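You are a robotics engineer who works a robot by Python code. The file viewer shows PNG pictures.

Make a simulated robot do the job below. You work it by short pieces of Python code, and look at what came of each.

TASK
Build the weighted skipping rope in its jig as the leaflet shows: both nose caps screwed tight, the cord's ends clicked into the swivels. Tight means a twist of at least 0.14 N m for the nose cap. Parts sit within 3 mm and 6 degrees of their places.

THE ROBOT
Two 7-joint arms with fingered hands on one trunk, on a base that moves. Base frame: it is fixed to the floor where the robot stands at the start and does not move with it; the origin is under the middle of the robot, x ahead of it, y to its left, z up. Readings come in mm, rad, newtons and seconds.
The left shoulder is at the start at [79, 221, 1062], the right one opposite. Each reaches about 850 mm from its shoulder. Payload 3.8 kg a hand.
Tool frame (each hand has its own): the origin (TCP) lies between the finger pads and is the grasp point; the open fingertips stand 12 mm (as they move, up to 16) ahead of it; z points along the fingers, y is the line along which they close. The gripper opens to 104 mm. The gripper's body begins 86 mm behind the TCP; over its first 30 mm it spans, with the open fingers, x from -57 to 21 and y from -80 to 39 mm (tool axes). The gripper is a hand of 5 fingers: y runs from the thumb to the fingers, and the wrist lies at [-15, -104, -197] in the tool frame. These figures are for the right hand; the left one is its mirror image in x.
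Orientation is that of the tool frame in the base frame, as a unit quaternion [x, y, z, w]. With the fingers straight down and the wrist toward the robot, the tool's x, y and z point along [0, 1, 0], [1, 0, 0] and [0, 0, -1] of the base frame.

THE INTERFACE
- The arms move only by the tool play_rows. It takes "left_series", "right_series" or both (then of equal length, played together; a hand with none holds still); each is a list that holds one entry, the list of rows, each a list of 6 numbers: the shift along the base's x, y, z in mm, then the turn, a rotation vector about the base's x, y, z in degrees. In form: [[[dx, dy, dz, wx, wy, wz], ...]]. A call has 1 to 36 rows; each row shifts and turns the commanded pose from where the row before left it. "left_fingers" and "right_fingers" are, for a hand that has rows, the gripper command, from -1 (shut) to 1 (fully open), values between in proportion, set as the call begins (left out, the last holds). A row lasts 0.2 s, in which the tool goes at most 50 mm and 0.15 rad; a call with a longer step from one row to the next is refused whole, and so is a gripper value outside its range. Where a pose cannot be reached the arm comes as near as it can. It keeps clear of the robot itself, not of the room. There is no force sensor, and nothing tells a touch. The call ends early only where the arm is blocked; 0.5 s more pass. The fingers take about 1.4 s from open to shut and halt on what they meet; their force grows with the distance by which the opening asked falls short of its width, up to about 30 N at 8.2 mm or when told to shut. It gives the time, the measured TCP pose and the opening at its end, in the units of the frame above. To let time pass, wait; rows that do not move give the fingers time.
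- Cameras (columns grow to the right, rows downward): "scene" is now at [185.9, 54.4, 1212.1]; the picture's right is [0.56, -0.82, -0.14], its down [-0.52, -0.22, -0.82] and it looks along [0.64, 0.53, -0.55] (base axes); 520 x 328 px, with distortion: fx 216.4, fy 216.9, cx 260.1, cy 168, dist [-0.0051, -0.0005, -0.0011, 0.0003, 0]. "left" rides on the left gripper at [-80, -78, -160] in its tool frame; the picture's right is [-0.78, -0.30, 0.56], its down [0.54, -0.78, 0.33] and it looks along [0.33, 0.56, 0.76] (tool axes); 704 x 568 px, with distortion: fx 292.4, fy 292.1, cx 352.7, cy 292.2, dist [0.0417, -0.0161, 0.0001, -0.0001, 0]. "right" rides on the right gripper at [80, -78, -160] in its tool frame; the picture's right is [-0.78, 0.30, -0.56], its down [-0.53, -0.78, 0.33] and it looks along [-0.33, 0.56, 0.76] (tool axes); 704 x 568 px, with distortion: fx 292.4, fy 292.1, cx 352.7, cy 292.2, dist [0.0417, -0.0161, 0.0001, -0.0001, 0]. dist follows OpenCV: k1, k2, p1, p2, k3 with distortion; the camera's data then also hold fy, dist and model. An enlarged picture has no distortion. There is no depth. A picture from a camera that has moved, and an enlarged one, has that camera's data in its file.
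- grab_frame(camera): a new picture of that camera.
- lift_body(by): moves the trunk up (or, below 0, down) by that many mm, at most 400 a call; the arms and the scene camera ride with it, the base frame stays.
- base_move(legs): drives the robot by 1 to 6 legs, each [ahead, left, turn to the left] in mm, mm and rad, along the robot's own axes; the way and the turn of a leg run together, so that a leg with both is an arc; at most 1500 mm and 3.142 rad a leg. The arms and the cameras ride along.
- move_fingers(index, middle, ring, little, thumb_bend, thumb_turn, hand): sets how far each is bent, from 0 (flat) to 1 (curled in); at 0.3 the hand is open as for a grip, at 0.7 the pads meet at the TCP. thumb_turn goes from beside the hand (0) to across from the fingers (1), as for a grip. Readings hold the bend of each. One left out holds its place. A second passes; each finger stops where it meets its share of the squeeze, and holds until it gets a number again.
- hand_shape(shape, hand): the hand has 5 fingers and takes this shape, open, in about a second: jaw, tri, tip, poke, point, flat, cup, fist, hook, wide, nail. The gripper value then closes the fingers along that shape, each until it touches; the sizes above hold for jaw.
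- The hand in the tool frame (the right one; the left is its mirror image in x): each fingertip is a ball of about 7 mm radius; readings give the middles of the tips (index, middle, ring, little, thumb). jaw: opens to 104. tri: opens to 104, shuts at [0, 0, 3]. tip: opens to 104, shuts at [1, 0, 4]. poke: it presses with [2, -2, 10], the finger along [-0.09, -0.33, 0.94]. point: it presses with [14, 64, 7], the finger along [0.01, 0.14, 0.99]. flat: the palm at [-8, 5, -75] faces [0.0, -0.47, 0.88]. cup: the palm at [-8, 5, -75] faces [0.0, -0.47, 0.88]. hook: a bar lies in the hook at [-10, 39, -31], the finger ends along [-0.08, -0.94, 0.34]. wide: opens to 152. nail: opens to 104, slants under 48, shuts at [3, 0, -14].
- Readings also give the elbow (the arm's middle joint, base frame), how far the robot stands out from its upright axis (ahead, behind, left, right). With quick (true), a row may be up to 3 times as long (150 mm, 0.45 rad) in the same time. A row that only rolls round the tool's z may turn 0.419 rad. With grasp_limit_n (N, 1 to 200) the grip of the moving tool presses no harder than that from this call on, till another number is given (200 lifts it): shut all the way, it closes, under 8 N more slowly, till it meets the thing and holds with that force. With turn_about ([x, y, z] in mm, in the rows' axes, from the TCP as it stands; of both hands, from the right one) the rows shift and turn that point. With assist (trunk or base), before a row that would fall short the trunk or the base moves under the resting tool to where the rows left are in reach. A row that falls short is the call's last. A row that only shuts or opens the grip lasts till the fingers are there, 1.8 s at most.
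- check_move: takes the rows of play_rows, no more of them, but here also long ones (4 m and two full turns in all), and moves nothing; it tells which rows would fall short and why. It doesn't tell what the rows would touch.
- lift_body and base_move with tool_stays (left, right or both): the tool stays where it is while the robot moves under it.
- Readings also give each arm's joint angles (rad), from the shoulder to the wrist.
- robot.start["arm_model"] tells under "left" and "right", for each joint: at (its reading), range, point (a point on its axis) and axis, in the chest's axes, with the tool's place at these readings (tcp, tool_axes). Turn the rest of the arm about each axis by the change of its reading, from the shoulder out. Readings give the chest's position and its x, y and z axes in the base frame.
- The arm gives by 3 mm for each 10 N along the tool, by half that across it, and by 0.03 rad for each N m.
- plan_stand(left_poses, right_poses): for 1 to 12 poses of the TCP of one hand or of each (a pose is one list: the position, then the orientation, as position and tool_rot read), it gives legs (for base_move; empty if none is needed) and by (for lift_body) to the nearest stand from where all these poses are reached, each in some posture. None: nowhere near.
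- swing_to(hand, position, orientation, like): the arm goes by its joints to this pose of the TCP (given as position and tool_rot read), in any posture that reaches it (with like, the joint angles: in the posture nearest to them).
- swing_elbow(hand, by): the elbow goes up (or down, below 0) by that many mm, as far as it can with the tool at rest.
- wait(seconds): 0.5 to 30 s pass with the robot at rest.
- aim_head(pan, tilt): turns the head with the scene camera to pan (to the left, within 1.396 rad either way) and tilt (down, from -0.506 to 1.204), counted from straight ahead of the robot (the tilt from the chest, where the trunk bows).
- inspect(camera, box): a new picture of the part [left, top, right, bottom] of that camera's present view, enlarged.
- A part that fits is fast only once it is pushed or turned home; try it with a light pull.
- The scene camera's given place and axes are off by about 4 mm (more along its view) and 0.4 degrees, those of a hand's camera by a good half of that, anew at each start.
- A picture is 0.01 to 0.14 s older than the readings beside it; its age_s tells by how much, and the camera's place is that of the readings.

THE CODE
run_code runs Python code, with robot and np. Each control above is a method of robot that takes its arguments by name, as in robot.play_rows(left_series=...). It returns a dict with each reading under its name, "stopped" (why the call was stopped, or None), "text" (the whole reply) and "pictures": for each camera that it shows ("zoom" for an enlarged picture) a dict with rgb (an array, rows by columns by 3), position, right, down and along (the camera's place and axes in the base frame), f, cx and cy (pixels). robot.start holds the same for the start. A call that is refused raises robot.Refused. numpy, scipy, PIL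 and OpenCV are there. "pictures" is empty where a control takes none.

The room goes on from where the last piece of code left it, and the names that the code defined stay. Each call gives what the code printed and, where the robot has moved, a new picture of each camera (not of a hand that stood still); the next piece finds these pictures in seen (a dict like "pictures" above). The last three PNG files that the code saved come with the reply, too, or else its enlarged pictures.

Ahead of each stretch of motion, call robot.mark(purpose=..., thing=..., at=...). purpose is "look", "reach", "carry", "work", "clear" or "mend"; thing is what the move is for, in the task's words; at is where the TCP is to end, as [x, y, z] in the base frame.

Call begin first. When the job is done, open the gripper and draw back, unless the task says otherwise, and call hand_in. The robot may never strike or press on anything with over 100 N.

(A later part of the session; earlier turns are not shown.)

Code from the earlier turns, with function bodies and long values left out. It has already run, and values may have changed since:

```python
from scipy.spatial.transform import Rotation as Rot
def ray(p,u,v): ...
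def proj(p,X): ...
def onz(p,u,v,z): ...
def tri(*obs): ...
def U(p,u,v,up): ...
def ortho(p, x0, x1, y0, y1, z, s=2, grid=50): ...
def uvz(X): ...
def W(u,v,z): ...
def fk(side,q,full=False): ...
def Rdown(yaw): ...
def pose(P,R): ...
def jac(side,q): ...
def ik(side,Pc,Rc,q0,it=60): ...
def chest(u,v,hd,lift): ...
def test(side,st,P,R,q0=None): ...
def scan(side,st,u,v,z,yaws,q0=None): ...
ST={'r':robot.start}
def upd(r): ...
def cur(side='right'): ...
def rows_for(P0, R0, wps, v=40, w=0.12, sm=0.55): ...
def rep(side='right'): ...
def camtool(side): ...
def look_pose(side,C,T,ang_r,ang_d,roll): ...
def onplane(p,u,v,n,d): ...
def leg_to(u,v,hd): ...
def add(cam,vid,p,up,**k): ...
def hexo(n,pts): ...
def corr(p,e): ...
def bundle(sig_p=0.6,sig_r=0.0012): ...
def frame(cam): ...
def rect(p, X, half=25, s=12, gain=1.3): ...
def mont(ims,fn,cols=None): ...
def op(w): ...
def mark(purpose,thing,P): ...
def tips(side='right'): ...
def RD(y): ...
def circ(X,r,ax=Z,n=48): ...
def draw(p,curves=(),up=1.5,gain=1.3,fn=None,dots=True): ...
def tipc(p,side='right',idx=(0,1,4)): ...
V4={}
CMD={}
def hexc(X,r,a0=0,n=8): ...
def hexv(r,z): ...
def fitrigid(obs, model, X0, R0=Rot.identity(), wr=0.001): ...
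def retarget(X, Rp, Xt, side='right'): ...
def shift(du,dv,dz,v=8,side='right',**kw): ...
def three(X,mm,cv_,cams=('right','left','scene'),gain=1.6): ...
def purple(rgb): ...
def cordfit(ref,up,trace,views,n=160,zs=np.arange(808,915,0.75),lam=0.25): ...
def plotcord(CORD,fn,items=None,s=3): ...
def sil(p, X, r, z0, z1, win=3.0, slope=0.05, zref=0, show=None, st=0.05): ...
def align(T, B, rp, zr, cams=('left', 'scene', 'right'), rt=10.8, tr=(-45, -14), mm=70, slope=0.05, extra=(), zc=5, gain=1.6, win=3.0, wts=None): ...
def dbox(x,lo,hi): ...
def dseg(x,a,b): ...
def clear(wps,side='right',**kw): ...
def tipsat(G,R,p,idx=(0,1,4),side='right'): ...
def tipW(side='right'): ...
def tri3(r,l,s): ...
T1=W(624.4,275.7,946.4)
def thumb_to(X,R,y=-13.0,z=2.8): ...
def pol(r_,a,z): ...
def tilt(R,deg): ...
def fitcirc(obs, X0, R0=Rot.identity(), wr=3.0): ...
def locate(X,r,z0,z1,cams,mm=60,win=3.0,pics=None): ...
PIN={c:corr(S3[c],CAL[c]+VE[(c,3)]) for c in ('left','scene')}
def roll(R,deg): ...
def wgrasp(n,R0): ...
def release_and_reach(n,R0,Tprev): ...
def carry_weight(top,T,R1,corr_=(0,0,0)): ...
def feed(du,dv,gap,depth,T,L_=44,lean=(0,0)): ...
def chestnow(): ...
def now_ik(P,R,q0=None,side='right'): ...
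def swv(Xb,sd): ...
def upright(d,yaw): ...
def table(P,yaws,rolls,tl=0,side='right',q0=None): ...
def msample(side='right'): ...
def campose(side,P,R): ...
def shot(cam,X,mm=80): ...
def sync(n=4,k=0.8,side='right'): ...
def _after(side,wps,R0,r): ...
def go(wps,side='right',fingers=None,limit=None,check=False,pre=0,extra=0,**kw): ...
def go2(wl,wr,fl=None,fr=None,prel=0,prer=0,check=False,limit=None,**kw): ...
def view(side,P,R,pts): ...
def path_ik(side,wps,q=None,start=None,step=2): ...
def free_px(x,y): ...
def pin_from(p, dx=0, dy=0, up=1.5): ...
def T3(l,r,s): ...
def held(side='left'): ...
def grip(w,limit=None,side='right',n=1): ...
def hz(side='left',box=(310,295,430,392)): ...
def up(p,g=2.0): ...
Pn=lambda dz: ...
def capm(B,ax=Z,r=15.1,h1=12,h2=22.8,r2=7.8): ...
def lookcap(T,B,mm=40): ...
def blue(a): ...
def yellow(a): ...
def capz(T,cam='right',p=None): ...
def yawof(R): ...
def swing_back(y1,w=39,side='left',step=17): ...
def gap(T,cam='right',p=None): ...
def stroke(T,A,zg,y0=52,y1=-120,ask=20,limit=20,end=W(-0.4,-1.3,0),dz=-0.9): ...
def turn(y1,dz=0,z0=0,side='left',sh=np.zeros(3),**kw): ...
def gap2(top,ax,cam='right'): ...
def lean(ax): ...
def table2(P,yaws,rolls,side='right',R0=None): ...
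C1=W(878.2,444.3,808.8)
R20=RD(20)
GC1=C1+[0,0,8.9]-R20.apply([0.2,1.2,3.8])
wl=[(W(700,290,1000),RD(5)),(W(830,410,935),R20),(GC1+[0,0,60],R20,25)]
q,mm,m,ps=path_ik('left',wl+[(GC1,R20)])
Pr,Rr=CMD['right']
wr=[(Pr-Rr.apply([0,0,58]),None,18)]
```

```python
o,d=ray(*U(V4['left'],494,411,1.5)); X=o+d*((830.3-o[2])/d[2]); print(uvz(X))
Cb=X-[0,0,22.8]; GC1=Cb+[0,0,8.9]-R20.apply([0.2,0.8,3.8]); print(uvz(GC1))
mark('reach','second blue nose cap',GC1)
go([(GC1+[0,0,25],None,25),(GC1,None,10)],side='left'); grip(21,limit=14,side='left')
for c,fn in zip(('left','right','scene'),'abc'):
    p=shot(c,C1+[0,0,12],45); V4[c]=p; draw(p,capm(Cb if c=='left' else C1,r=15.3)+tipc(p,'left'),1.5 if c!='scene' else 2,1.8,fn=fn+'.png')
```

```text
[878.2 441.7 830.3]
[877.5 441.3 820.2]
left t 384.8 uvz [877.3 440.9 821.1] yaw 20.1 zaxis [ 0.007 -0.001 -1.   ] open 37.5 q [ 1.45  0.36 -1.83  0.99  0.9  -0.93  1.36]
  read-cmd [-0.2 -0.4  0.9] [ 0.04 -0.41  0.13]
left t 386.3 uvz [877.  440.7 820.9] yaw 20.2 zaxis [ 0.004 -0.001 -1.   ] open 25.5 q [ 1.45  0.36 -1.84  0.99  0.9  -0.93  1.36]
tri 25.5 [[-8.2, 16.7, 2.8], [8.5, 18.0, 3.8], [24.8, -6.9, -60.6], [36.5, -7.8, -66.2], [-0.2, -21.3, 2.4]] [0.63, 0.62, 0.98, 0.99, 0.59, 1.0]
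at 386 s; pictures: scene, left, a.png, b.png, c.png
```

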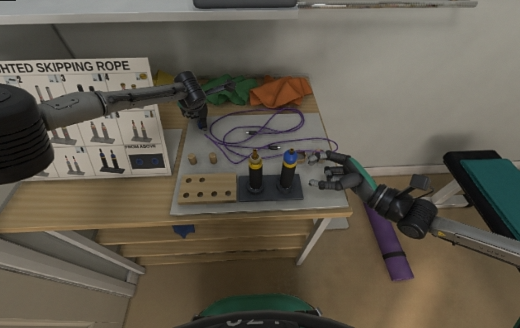

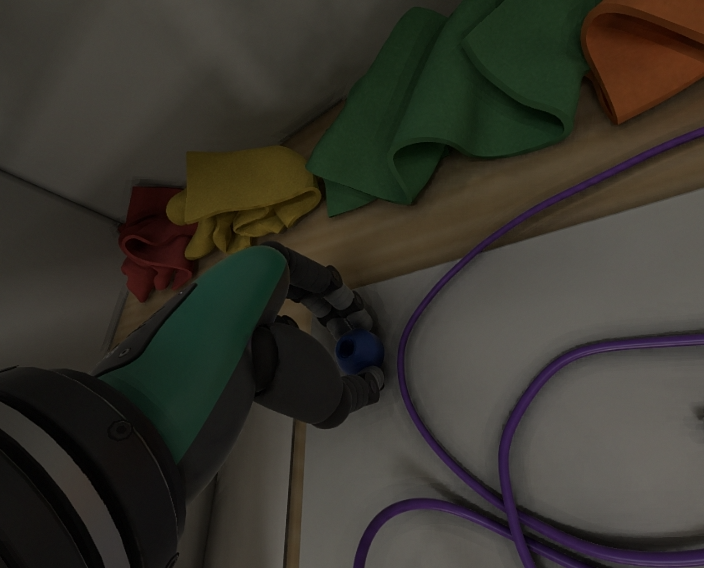

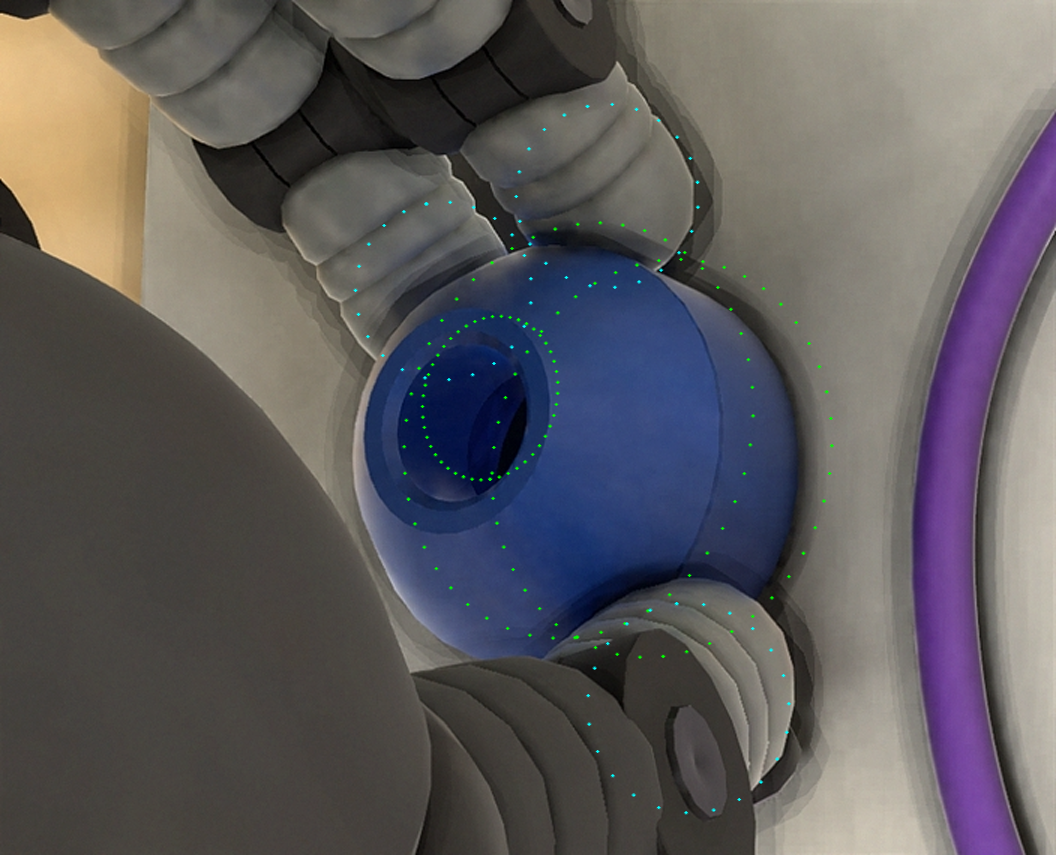

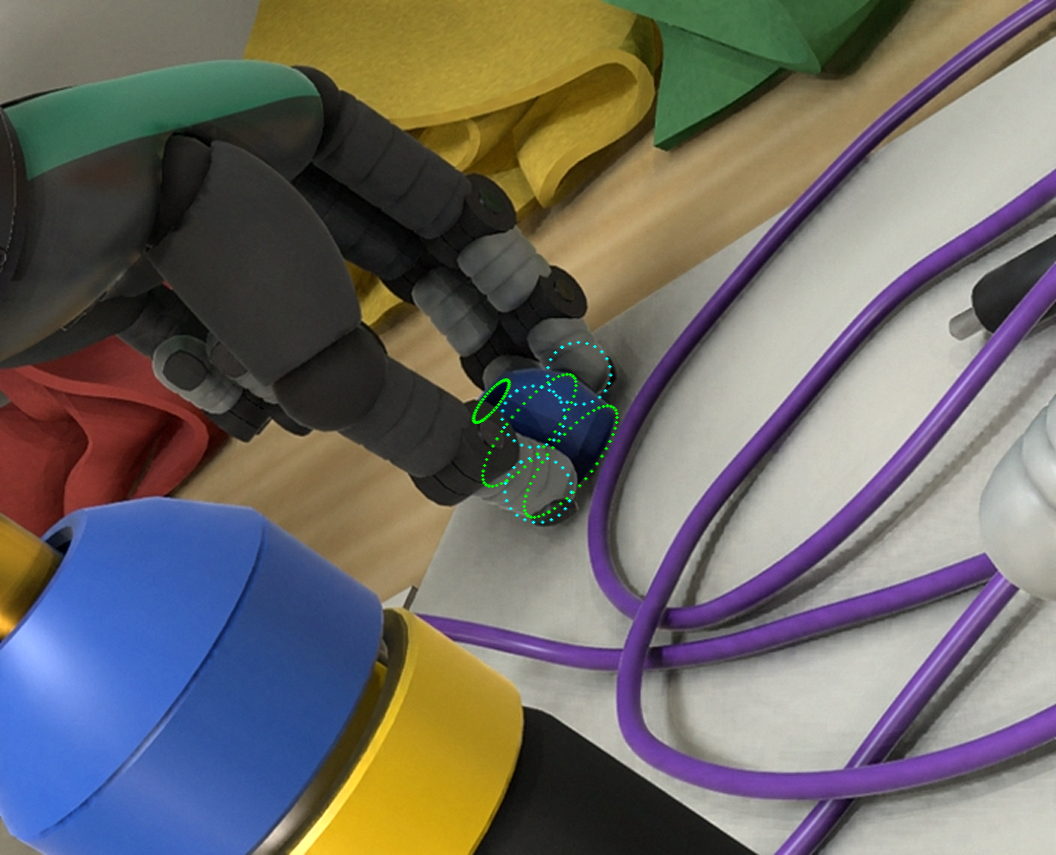

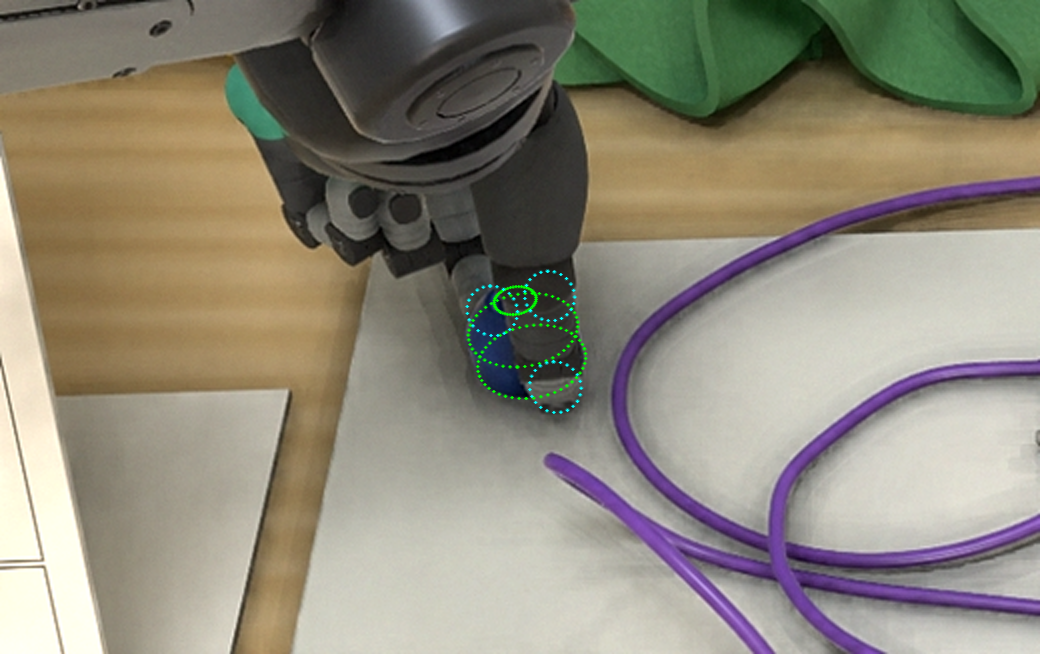

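```python
P,R=CMD['left']; oS=np.array([2.4,-0.6,12.2]); dS=np.array([0,0,-1.]); R52=RD(52)
Hc=np.r_[T1[:2],970.5]-R52.apply(oS)
wl=[(P+[0,0,22],None,12),(P+W(-10,-8,78),None,30),(W(740,350,985),RD(38)),(Hc+[0,0,22],R52,30),(Hc,None,10)]
clear(wl,side='left'); go(wl,side='left',check=True)
mark('carry','second blue nose cap to the left tube',Hc)
go(wl,side='left'); tips('left')
P,R=CMD['left']; B=P+R.apply(oS)
for c,fn in zip(('left','right','scene'),'abc'):
    p=shot(c,T1+[0,0,22],48); V4[c]=p; draw(p,capm(B,r=15.3)+[(circ(T1,10.9),1),(circ(T1+[0,0,19.7],4.4),1),(circ(np.r_[T1[:2],921.3],15.1),1)],1.5 if c!='scene' else 2,1.8,fn=fn+'.png')
```

```text
clearance {'shelf': 54, 'tray': 77, 'leaflet': 32, 'handles': 30, 'other': 135, 'mat': 36}
17 rows: every row is in reach
left t 390.2 uvz [627.5 274.7 981.9] yaw 52.0 zaxis [ 0.002  0.004 -1.   ] open 25.0 q [ 1.89  0.14 -1.85  1.77  1.37 -1.81  2.5 ]
  read-cmd [ 0.8 -0.  -0.8] [ 0.22 -0.05  0.04]
tri 25.0 [[-8.2, 16.7, 2.8], [8.5, 18.0, 3.8], [25.6, -3.9, -66.1], [37.3, -6.3, -70.2], [0.2, -21.4, 2.9]] [0.63, 0.62, 1.0, 1.0, 0.59, 1.0]
at 390 s; pictures: scene, left, a.png, b.png, c.png
```

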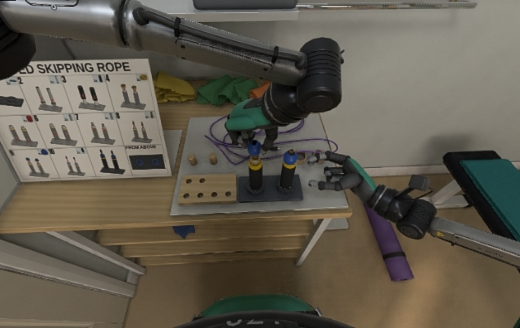

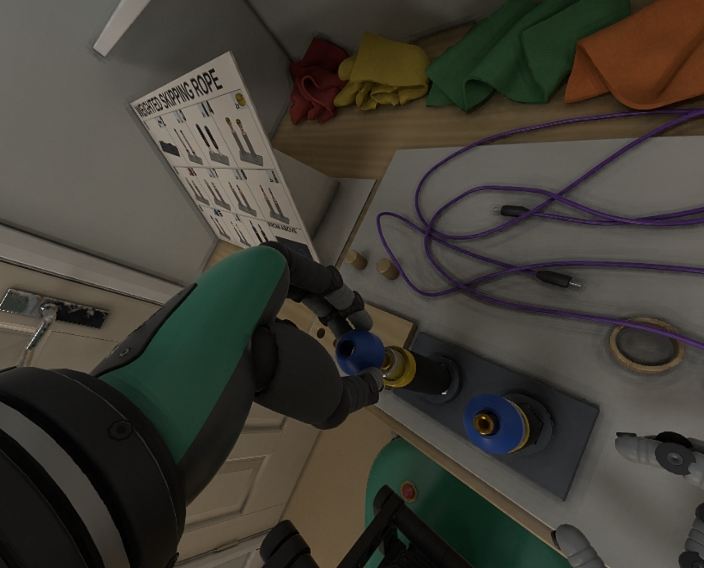

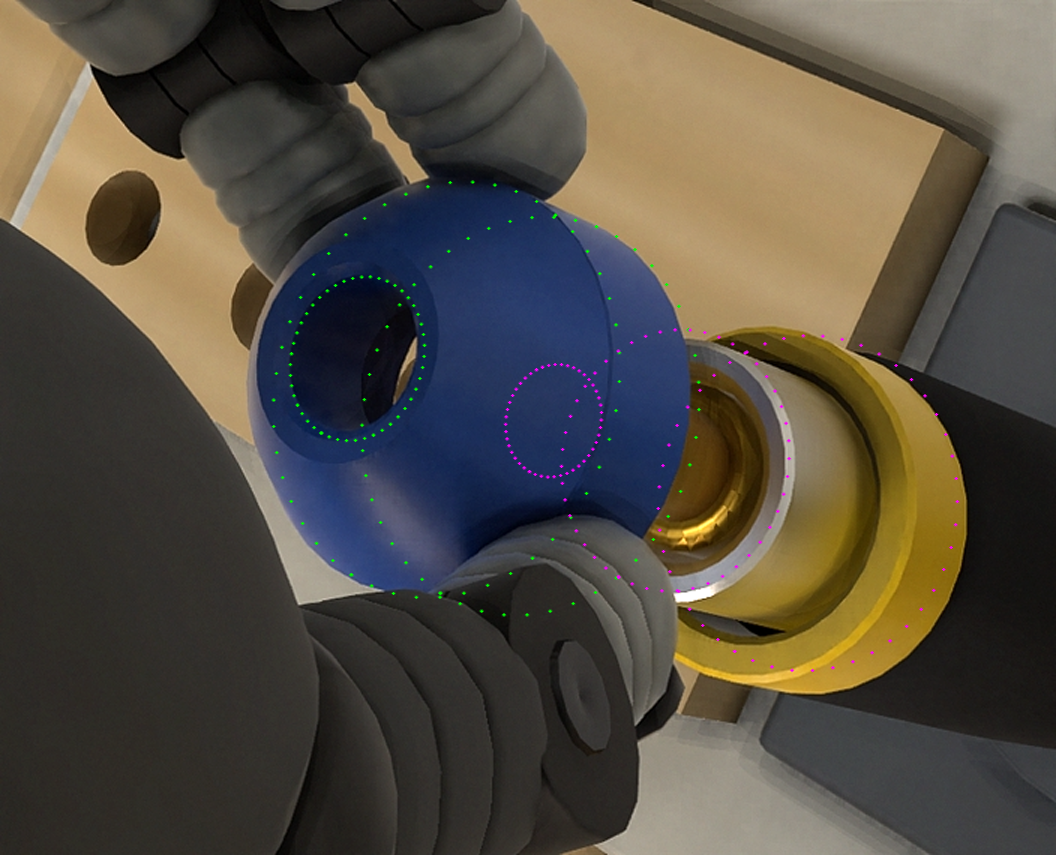

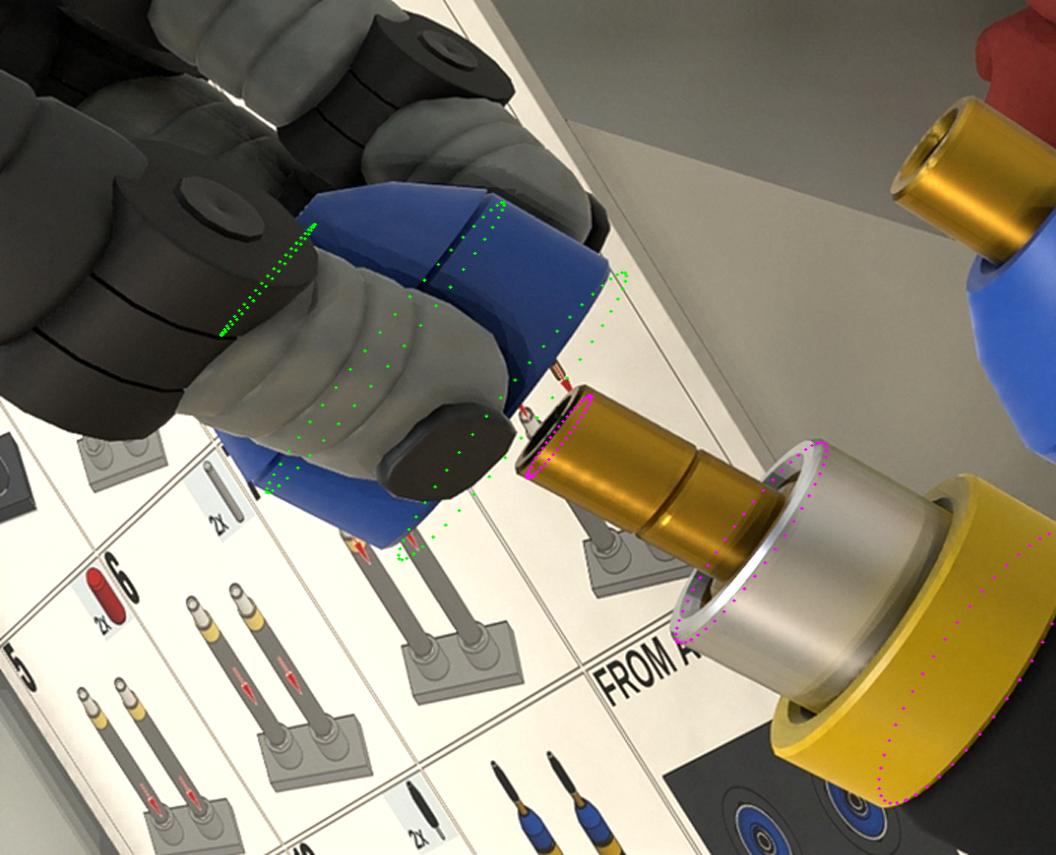

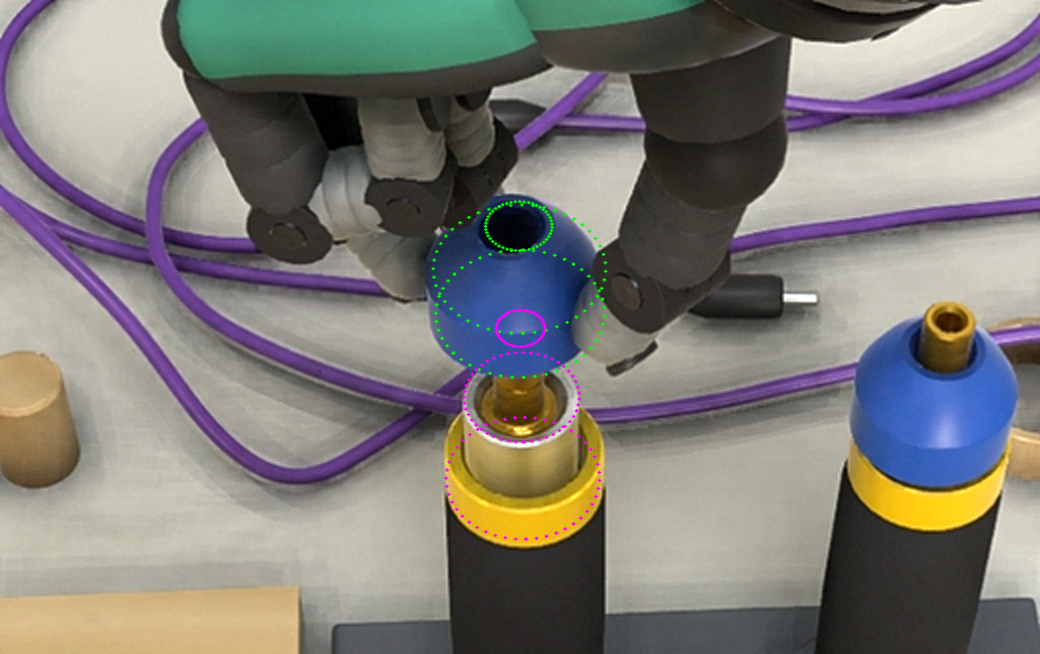

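```python
PIN['right']={k:V4['right'][k] for k in ('position','right','down','along')}
P,R=CMD['left']; Sg=P+W(-0.5,0,-31.4); mark('carry','second blue nose cap onto the left tube',Sg)
go([(P+W(-0.5,0,-6),None,5),(Sg+[0,0,4],None,7),(Sg,None,2.5)],side='left'); tips('left'); print(gap(T1))
P,R=CMD['left']; B=P+R.apply(oS)
for c,fn in zip(('left','right','scene'),'abc'):
    p=shot(c,T1+[0,0,2],42); V4[c]=p; draw(p,capm(B+[0,0,1.5],r=15.3)+[(circ(np.r_[T1[:2],921.3],15.1),1)],1.5 if c!='scene' else 2,1.8,fn=fn+'.png')
```

```text
left t 392.2 uvz [626.  273.8 950.6] yaw 51.9 zaxis [ 0.002  0.004 -1.   ] open 25.1 q [ 1.83  0.12 -1.89  1.76  1.32 -1.78  2.53]
  read-cmd [-0.1 -0.9 -0.7] [ 0.22 -0.05 -0.07]
tri 25.1 [[-8.2, 16.7, 2.8], [8.5, 18.0, 3.8], [25.6, -3.9, -66.1], [37.3, -6.3, -70.2], [0.2, -21.4, 2.9]] [0.63, 0.62, 1.0, 1.0, 0.59, 1.0]
[19.2, None, None, None, 19.05, 19.1, 19.1]
at 392 s; pictures: scene, left, a.png, b.png, c.png
```

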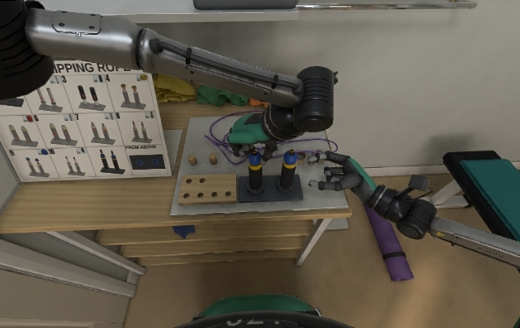

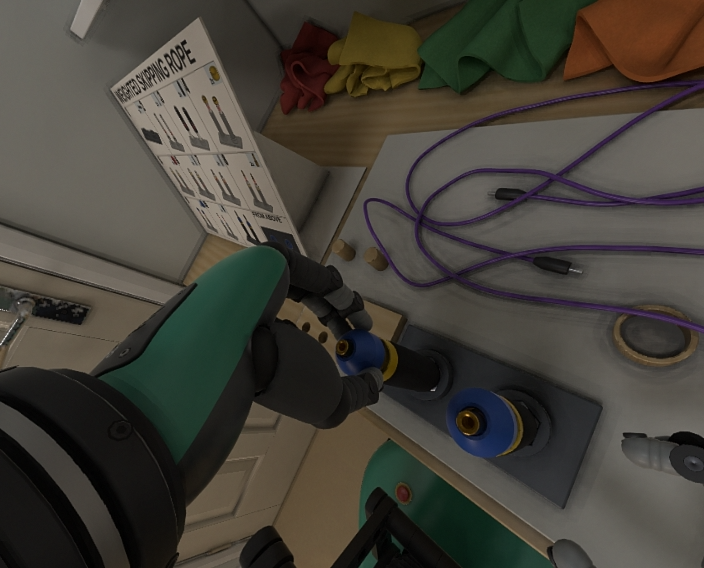

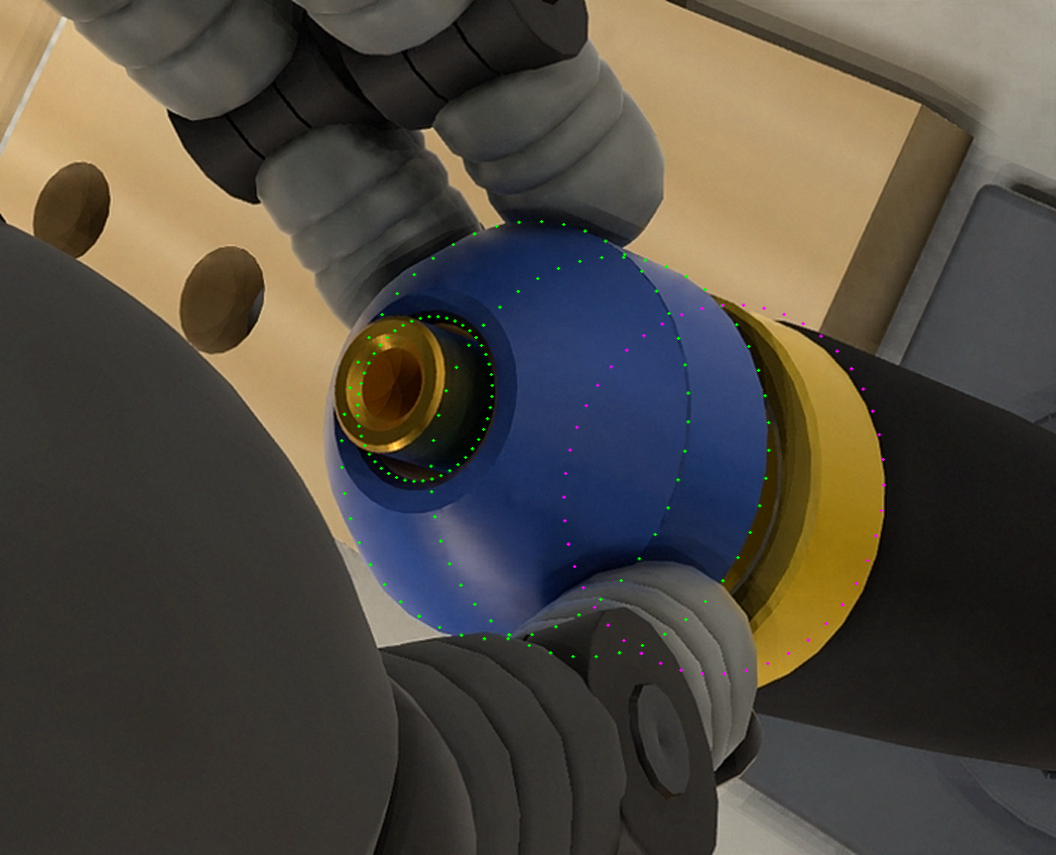

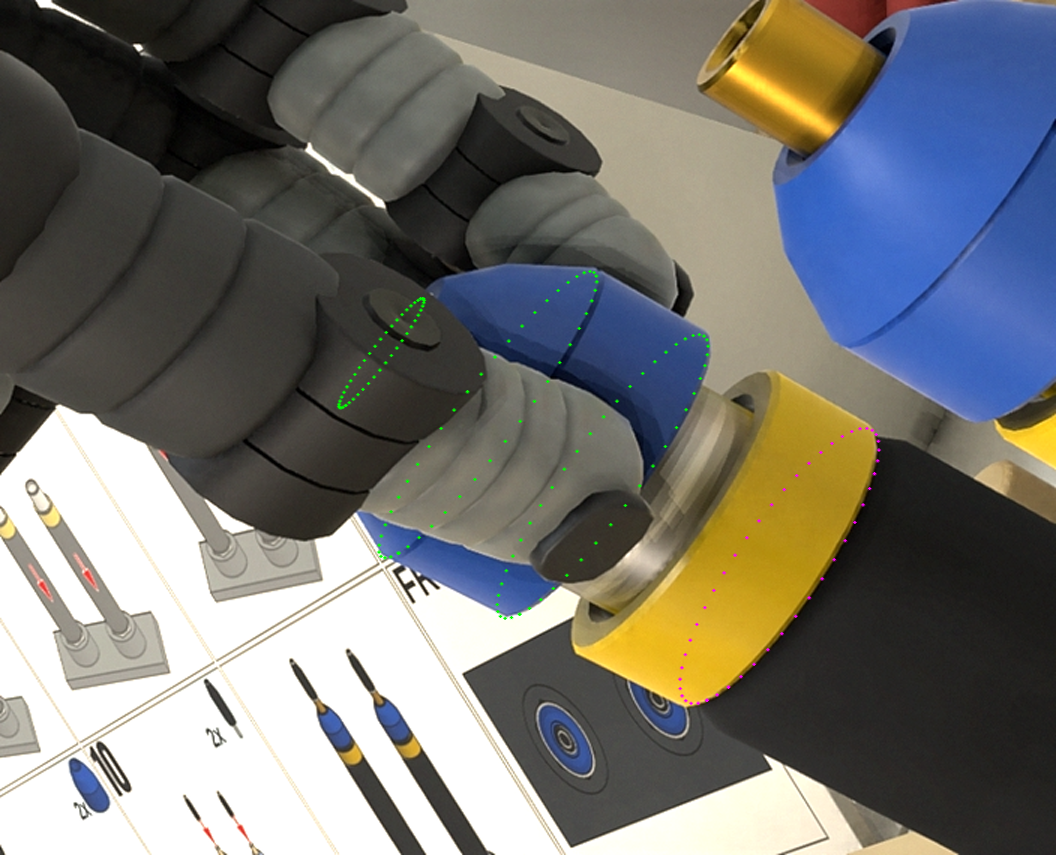

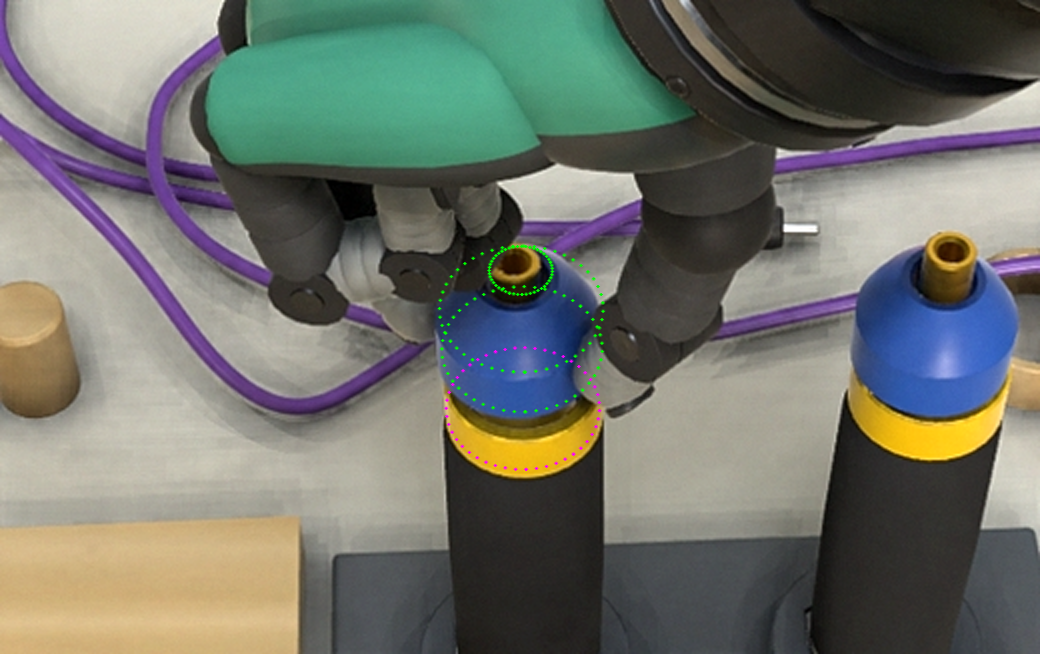

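```python
print([l for l in ST['r']['text'].split('\n') if 'allow a turn' in l])
mark('work','blue nose cap on the left tube',CMD['left'][0])
turn(-135,dz=-1.2,sh=W(-0.2,-0.9,0)); print(gap(T1))
P,R=CMD['left']; B=P+R.apply(oS)
for c,fn in zip(('left','right','scene'),'abc'):
    p=shot(c,T1+[0,0,2],42); V4[c]=p; draw(p,capm(np.r_[T1[:2],939.7],r=15.3)+[(circ(np.r_[T1[:2],921.3],15.1),1)],1.5 if c!='scene' else 2,1.8,fn=fn+'.png')
```

```text
["left joints allow a turn about the tool's z of: [1.92, -0.698]"]
left t 397.5 uvz [621.4 275.1 949.3] yaw -135.0 zaxis [-0.005 -0.009 -1.   ] open 25.2 q [ 1.67  0.44 -1.76  1.47  2.27 -1.28 -1.48]
  read-cmd [-0.2 -1.  -0.8] [-0.55  0.16 -0.05]
tri 25.2 [[-9.4, 16.7, 2.8], [8.6, 17.4, 3.0], [25.6, -3.9, -66.1], [37.3, -6.3, -70.2], [0.2, -21.4, 2.9]] [0.64, 0.62, 1.0, 1.0, 0.59, 1.0]
[None, 18.75, None, None, 18.3, 18.35, 18.35]
at 398 s; pictures: scene, left, a.png, b.png, c.png
```

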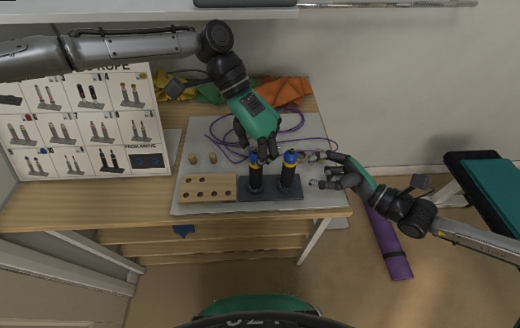

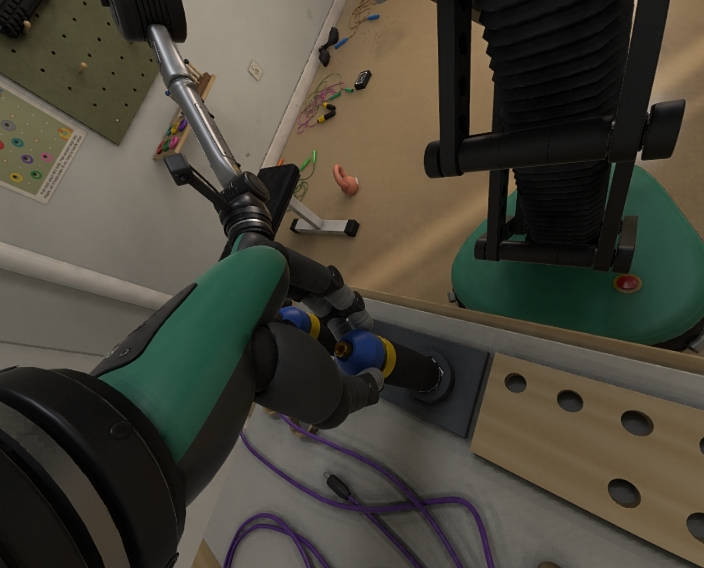

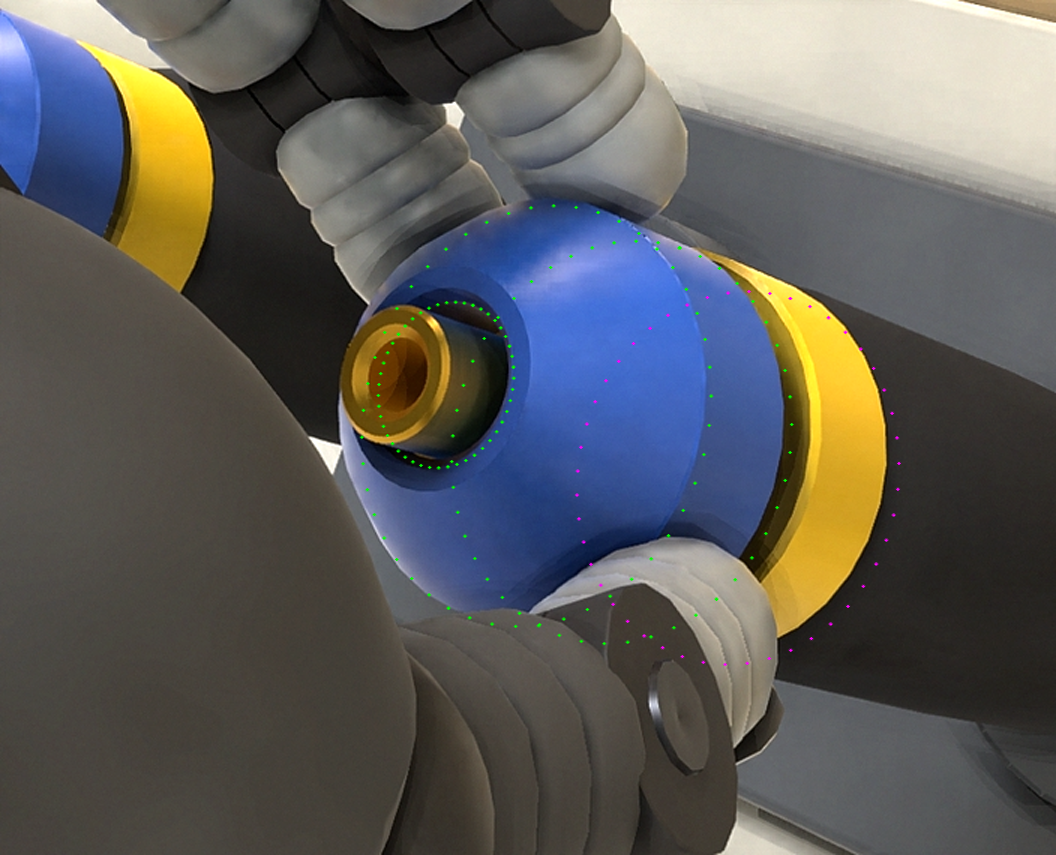

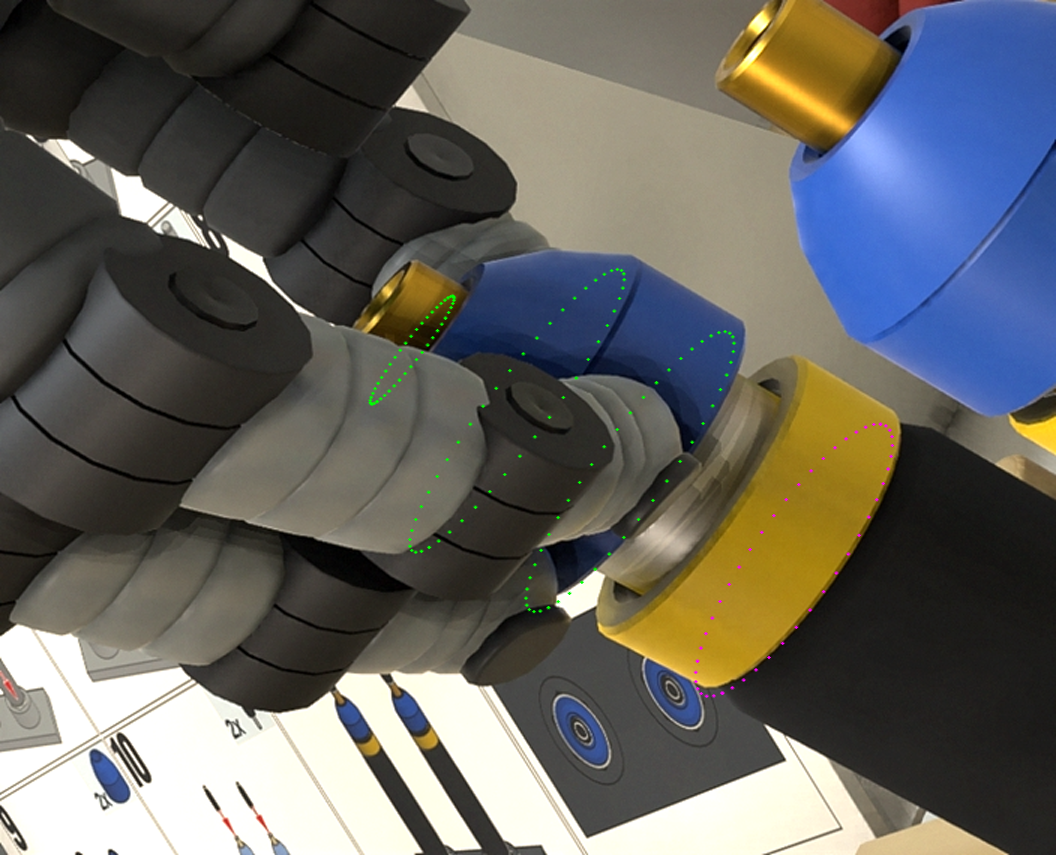

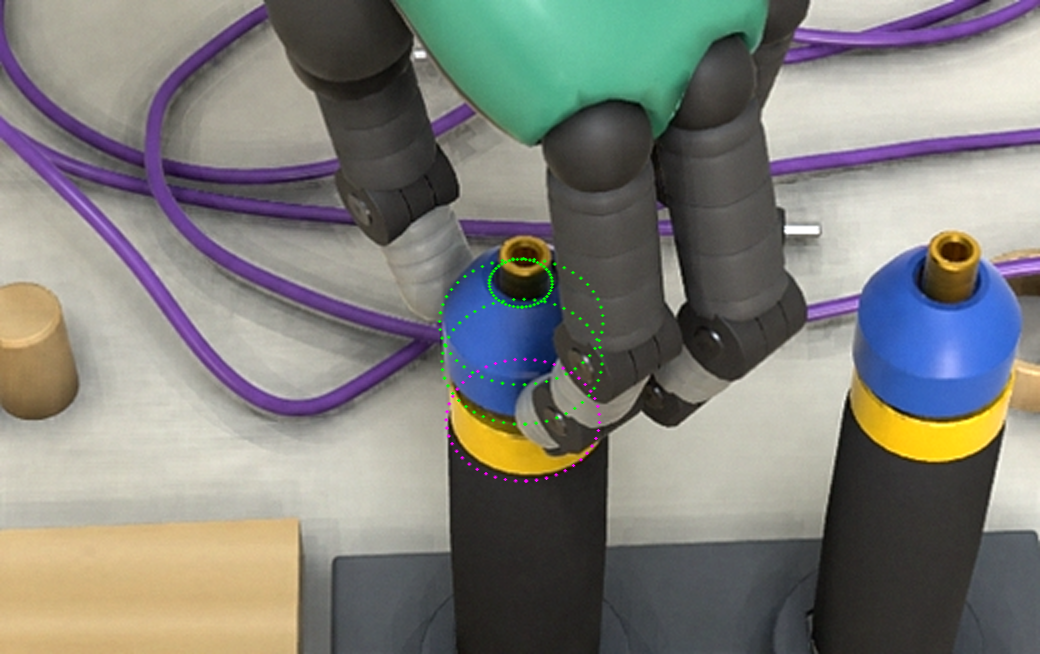

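```python
P,R=CMD['left']; clear([(P,RD(-152))],side='left'); go([(P,RD(-152))],side='left',check=True); q,mm,m,ps=path_ik('left',[(P,RD(-152))]); print(q.round(2),mm,m)
print([ (j['range']) for j in robot.start['arm_model']['left']['joints']] if 'joints' in robot.start['arm_model']['left'] else robot.start['arm_model']['left'].keys())
```

```text
clearance {'shelf': 98, 'tray': 108, 'leaflet': 169, 'handles': 7, 'other': 105, 'mat': 165}
4 rows: every row is in reach
[ 1.57  0.34 -1.61  1.34  2.15 -1.54 -1.68] 0.466158404350308 0.466158404350308
dict_keys(['at', 'range', 'point', 'axis', 'slides', 'tcp', 'tool_axes'])
at 398 s; pictures: scene
```

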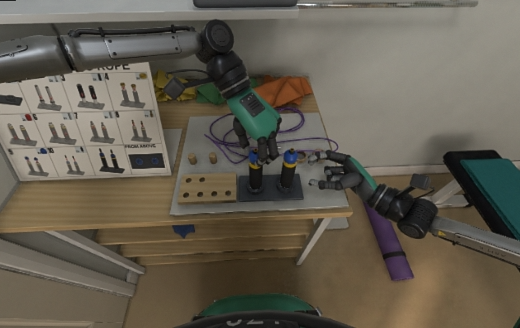

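```python
oS=np.array([0.24,0.6,12.7]); A1=T1+W(0.1,0.2,0)
def stroke(T,A,zg=None,y0=52,y1=-150,ask=20,limit=20,end=W(-0.6,-0.6,0),dz=-0.8,w=40):
    swing_back(y0,w=w,step=15); g=gap(T); gv=np.median([x for x in g if x is not None]); print('open',g,gv)
    if zg is None: zg=921.3+gv+10.2
    P,R=CMD['left']; G=np.r_[A[:2],zg]-R.apply([oS[0],oS[1],0])
    go([(G,None,2)],side='left',fingers=op(ask),limit=limit,extra=2); tips('left')
    turn(y1,dz=dz,sh=end); return gv
def lookT(T,zb):
    for c,fn in zip(('left','right','scene'),'abc'):
        p=shot(c,T+[0,0,0],42); V4[c]=p; draw(p,capm(np.r_[T[:2],zb],r=15.3)+[(circ(np.r_[T[:2],921.3],15.1),1)],1.5 if c!='scene' else 2,1.8,fn=fn+'.png')
mark('work','blue nose cap on the left tube',np.r_[A1[:2],949.5])
gv=stroke(T1,A1,w=42); print(gap(T1)); lookT(T1,921.3+gv-0.84)
```

```text
left t 402.0 uvz [622.4 275.4 949.8] yaw 52.0 zaxis [ 0.003  0.001 -1.   ] open 42.0 q [ 1.83  0.13 -1.88  1.78  1.31 -1.79  2.54]
  read-cmd [ 0.8 -0.6 -0.3] [ 0.09 -0.14  0.04]
tri 42.0 [[-8.1, 27.1, 4.6], [9.4, 28.0, 4.0], [25.1, -7.5, -56.6], [36.9, -8.1, -62.0], [-0.2, -29.1, 2.9]] [0.54, 0.54, 0.95, 0.96, 0.53, 1.0]
open [None, None, None, 18.2, 18.2, 18.25, 18.3] 18.225
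left t 404.1 uvz [624.3 275.8 948.9] yaw 51.8 zaxis [ 0.006  0.004 -1.   ] open 23.8 q [ 1.82  0.13 -1.88  1.77  1.31 -1.79  2.53]
  read-cmd [-0.1  0.6 -0.8] [ 0.29 -0.3  -0.18]
tri 23.8 [[-8.5, 19.8, 3.5], [9.3, 16.5, 2.2], [24.7, -5.9, -65.2], [36.4, -6.7, -69.3], [0.1, -20.1, 2.7]] [0.6, 0.63, 1.0, 1.0, 0.6, 1.0]
left t 409.9 uvz [625.  276.9 948.7] yaw -149.8 zaxis [-0.005 -0.006 -1.   ] open 23.7 q [ 1.65  0.33 -1.74  1.33  2.27 -1.46 -1.71]
  read-cmd [ 0.7  1.1 -0.2] [-0.42  0.18  0.23]
tri 23.7 [[-8.5, 19.8, 3.5], [9.6, 17.6, 3.7], [25.5, -4.2, -66.0], [37.3, -5.5, -71.2], [-0.4, -19.3, 2.7]] [0.6, 0.63, 1.0, 1.0, 0.6, 1.0]
[17.85, None, None, None, 17.35, 17.4, 17.15]
at 410 s; pictures: scene, left, a.png, b.png, c.png
```

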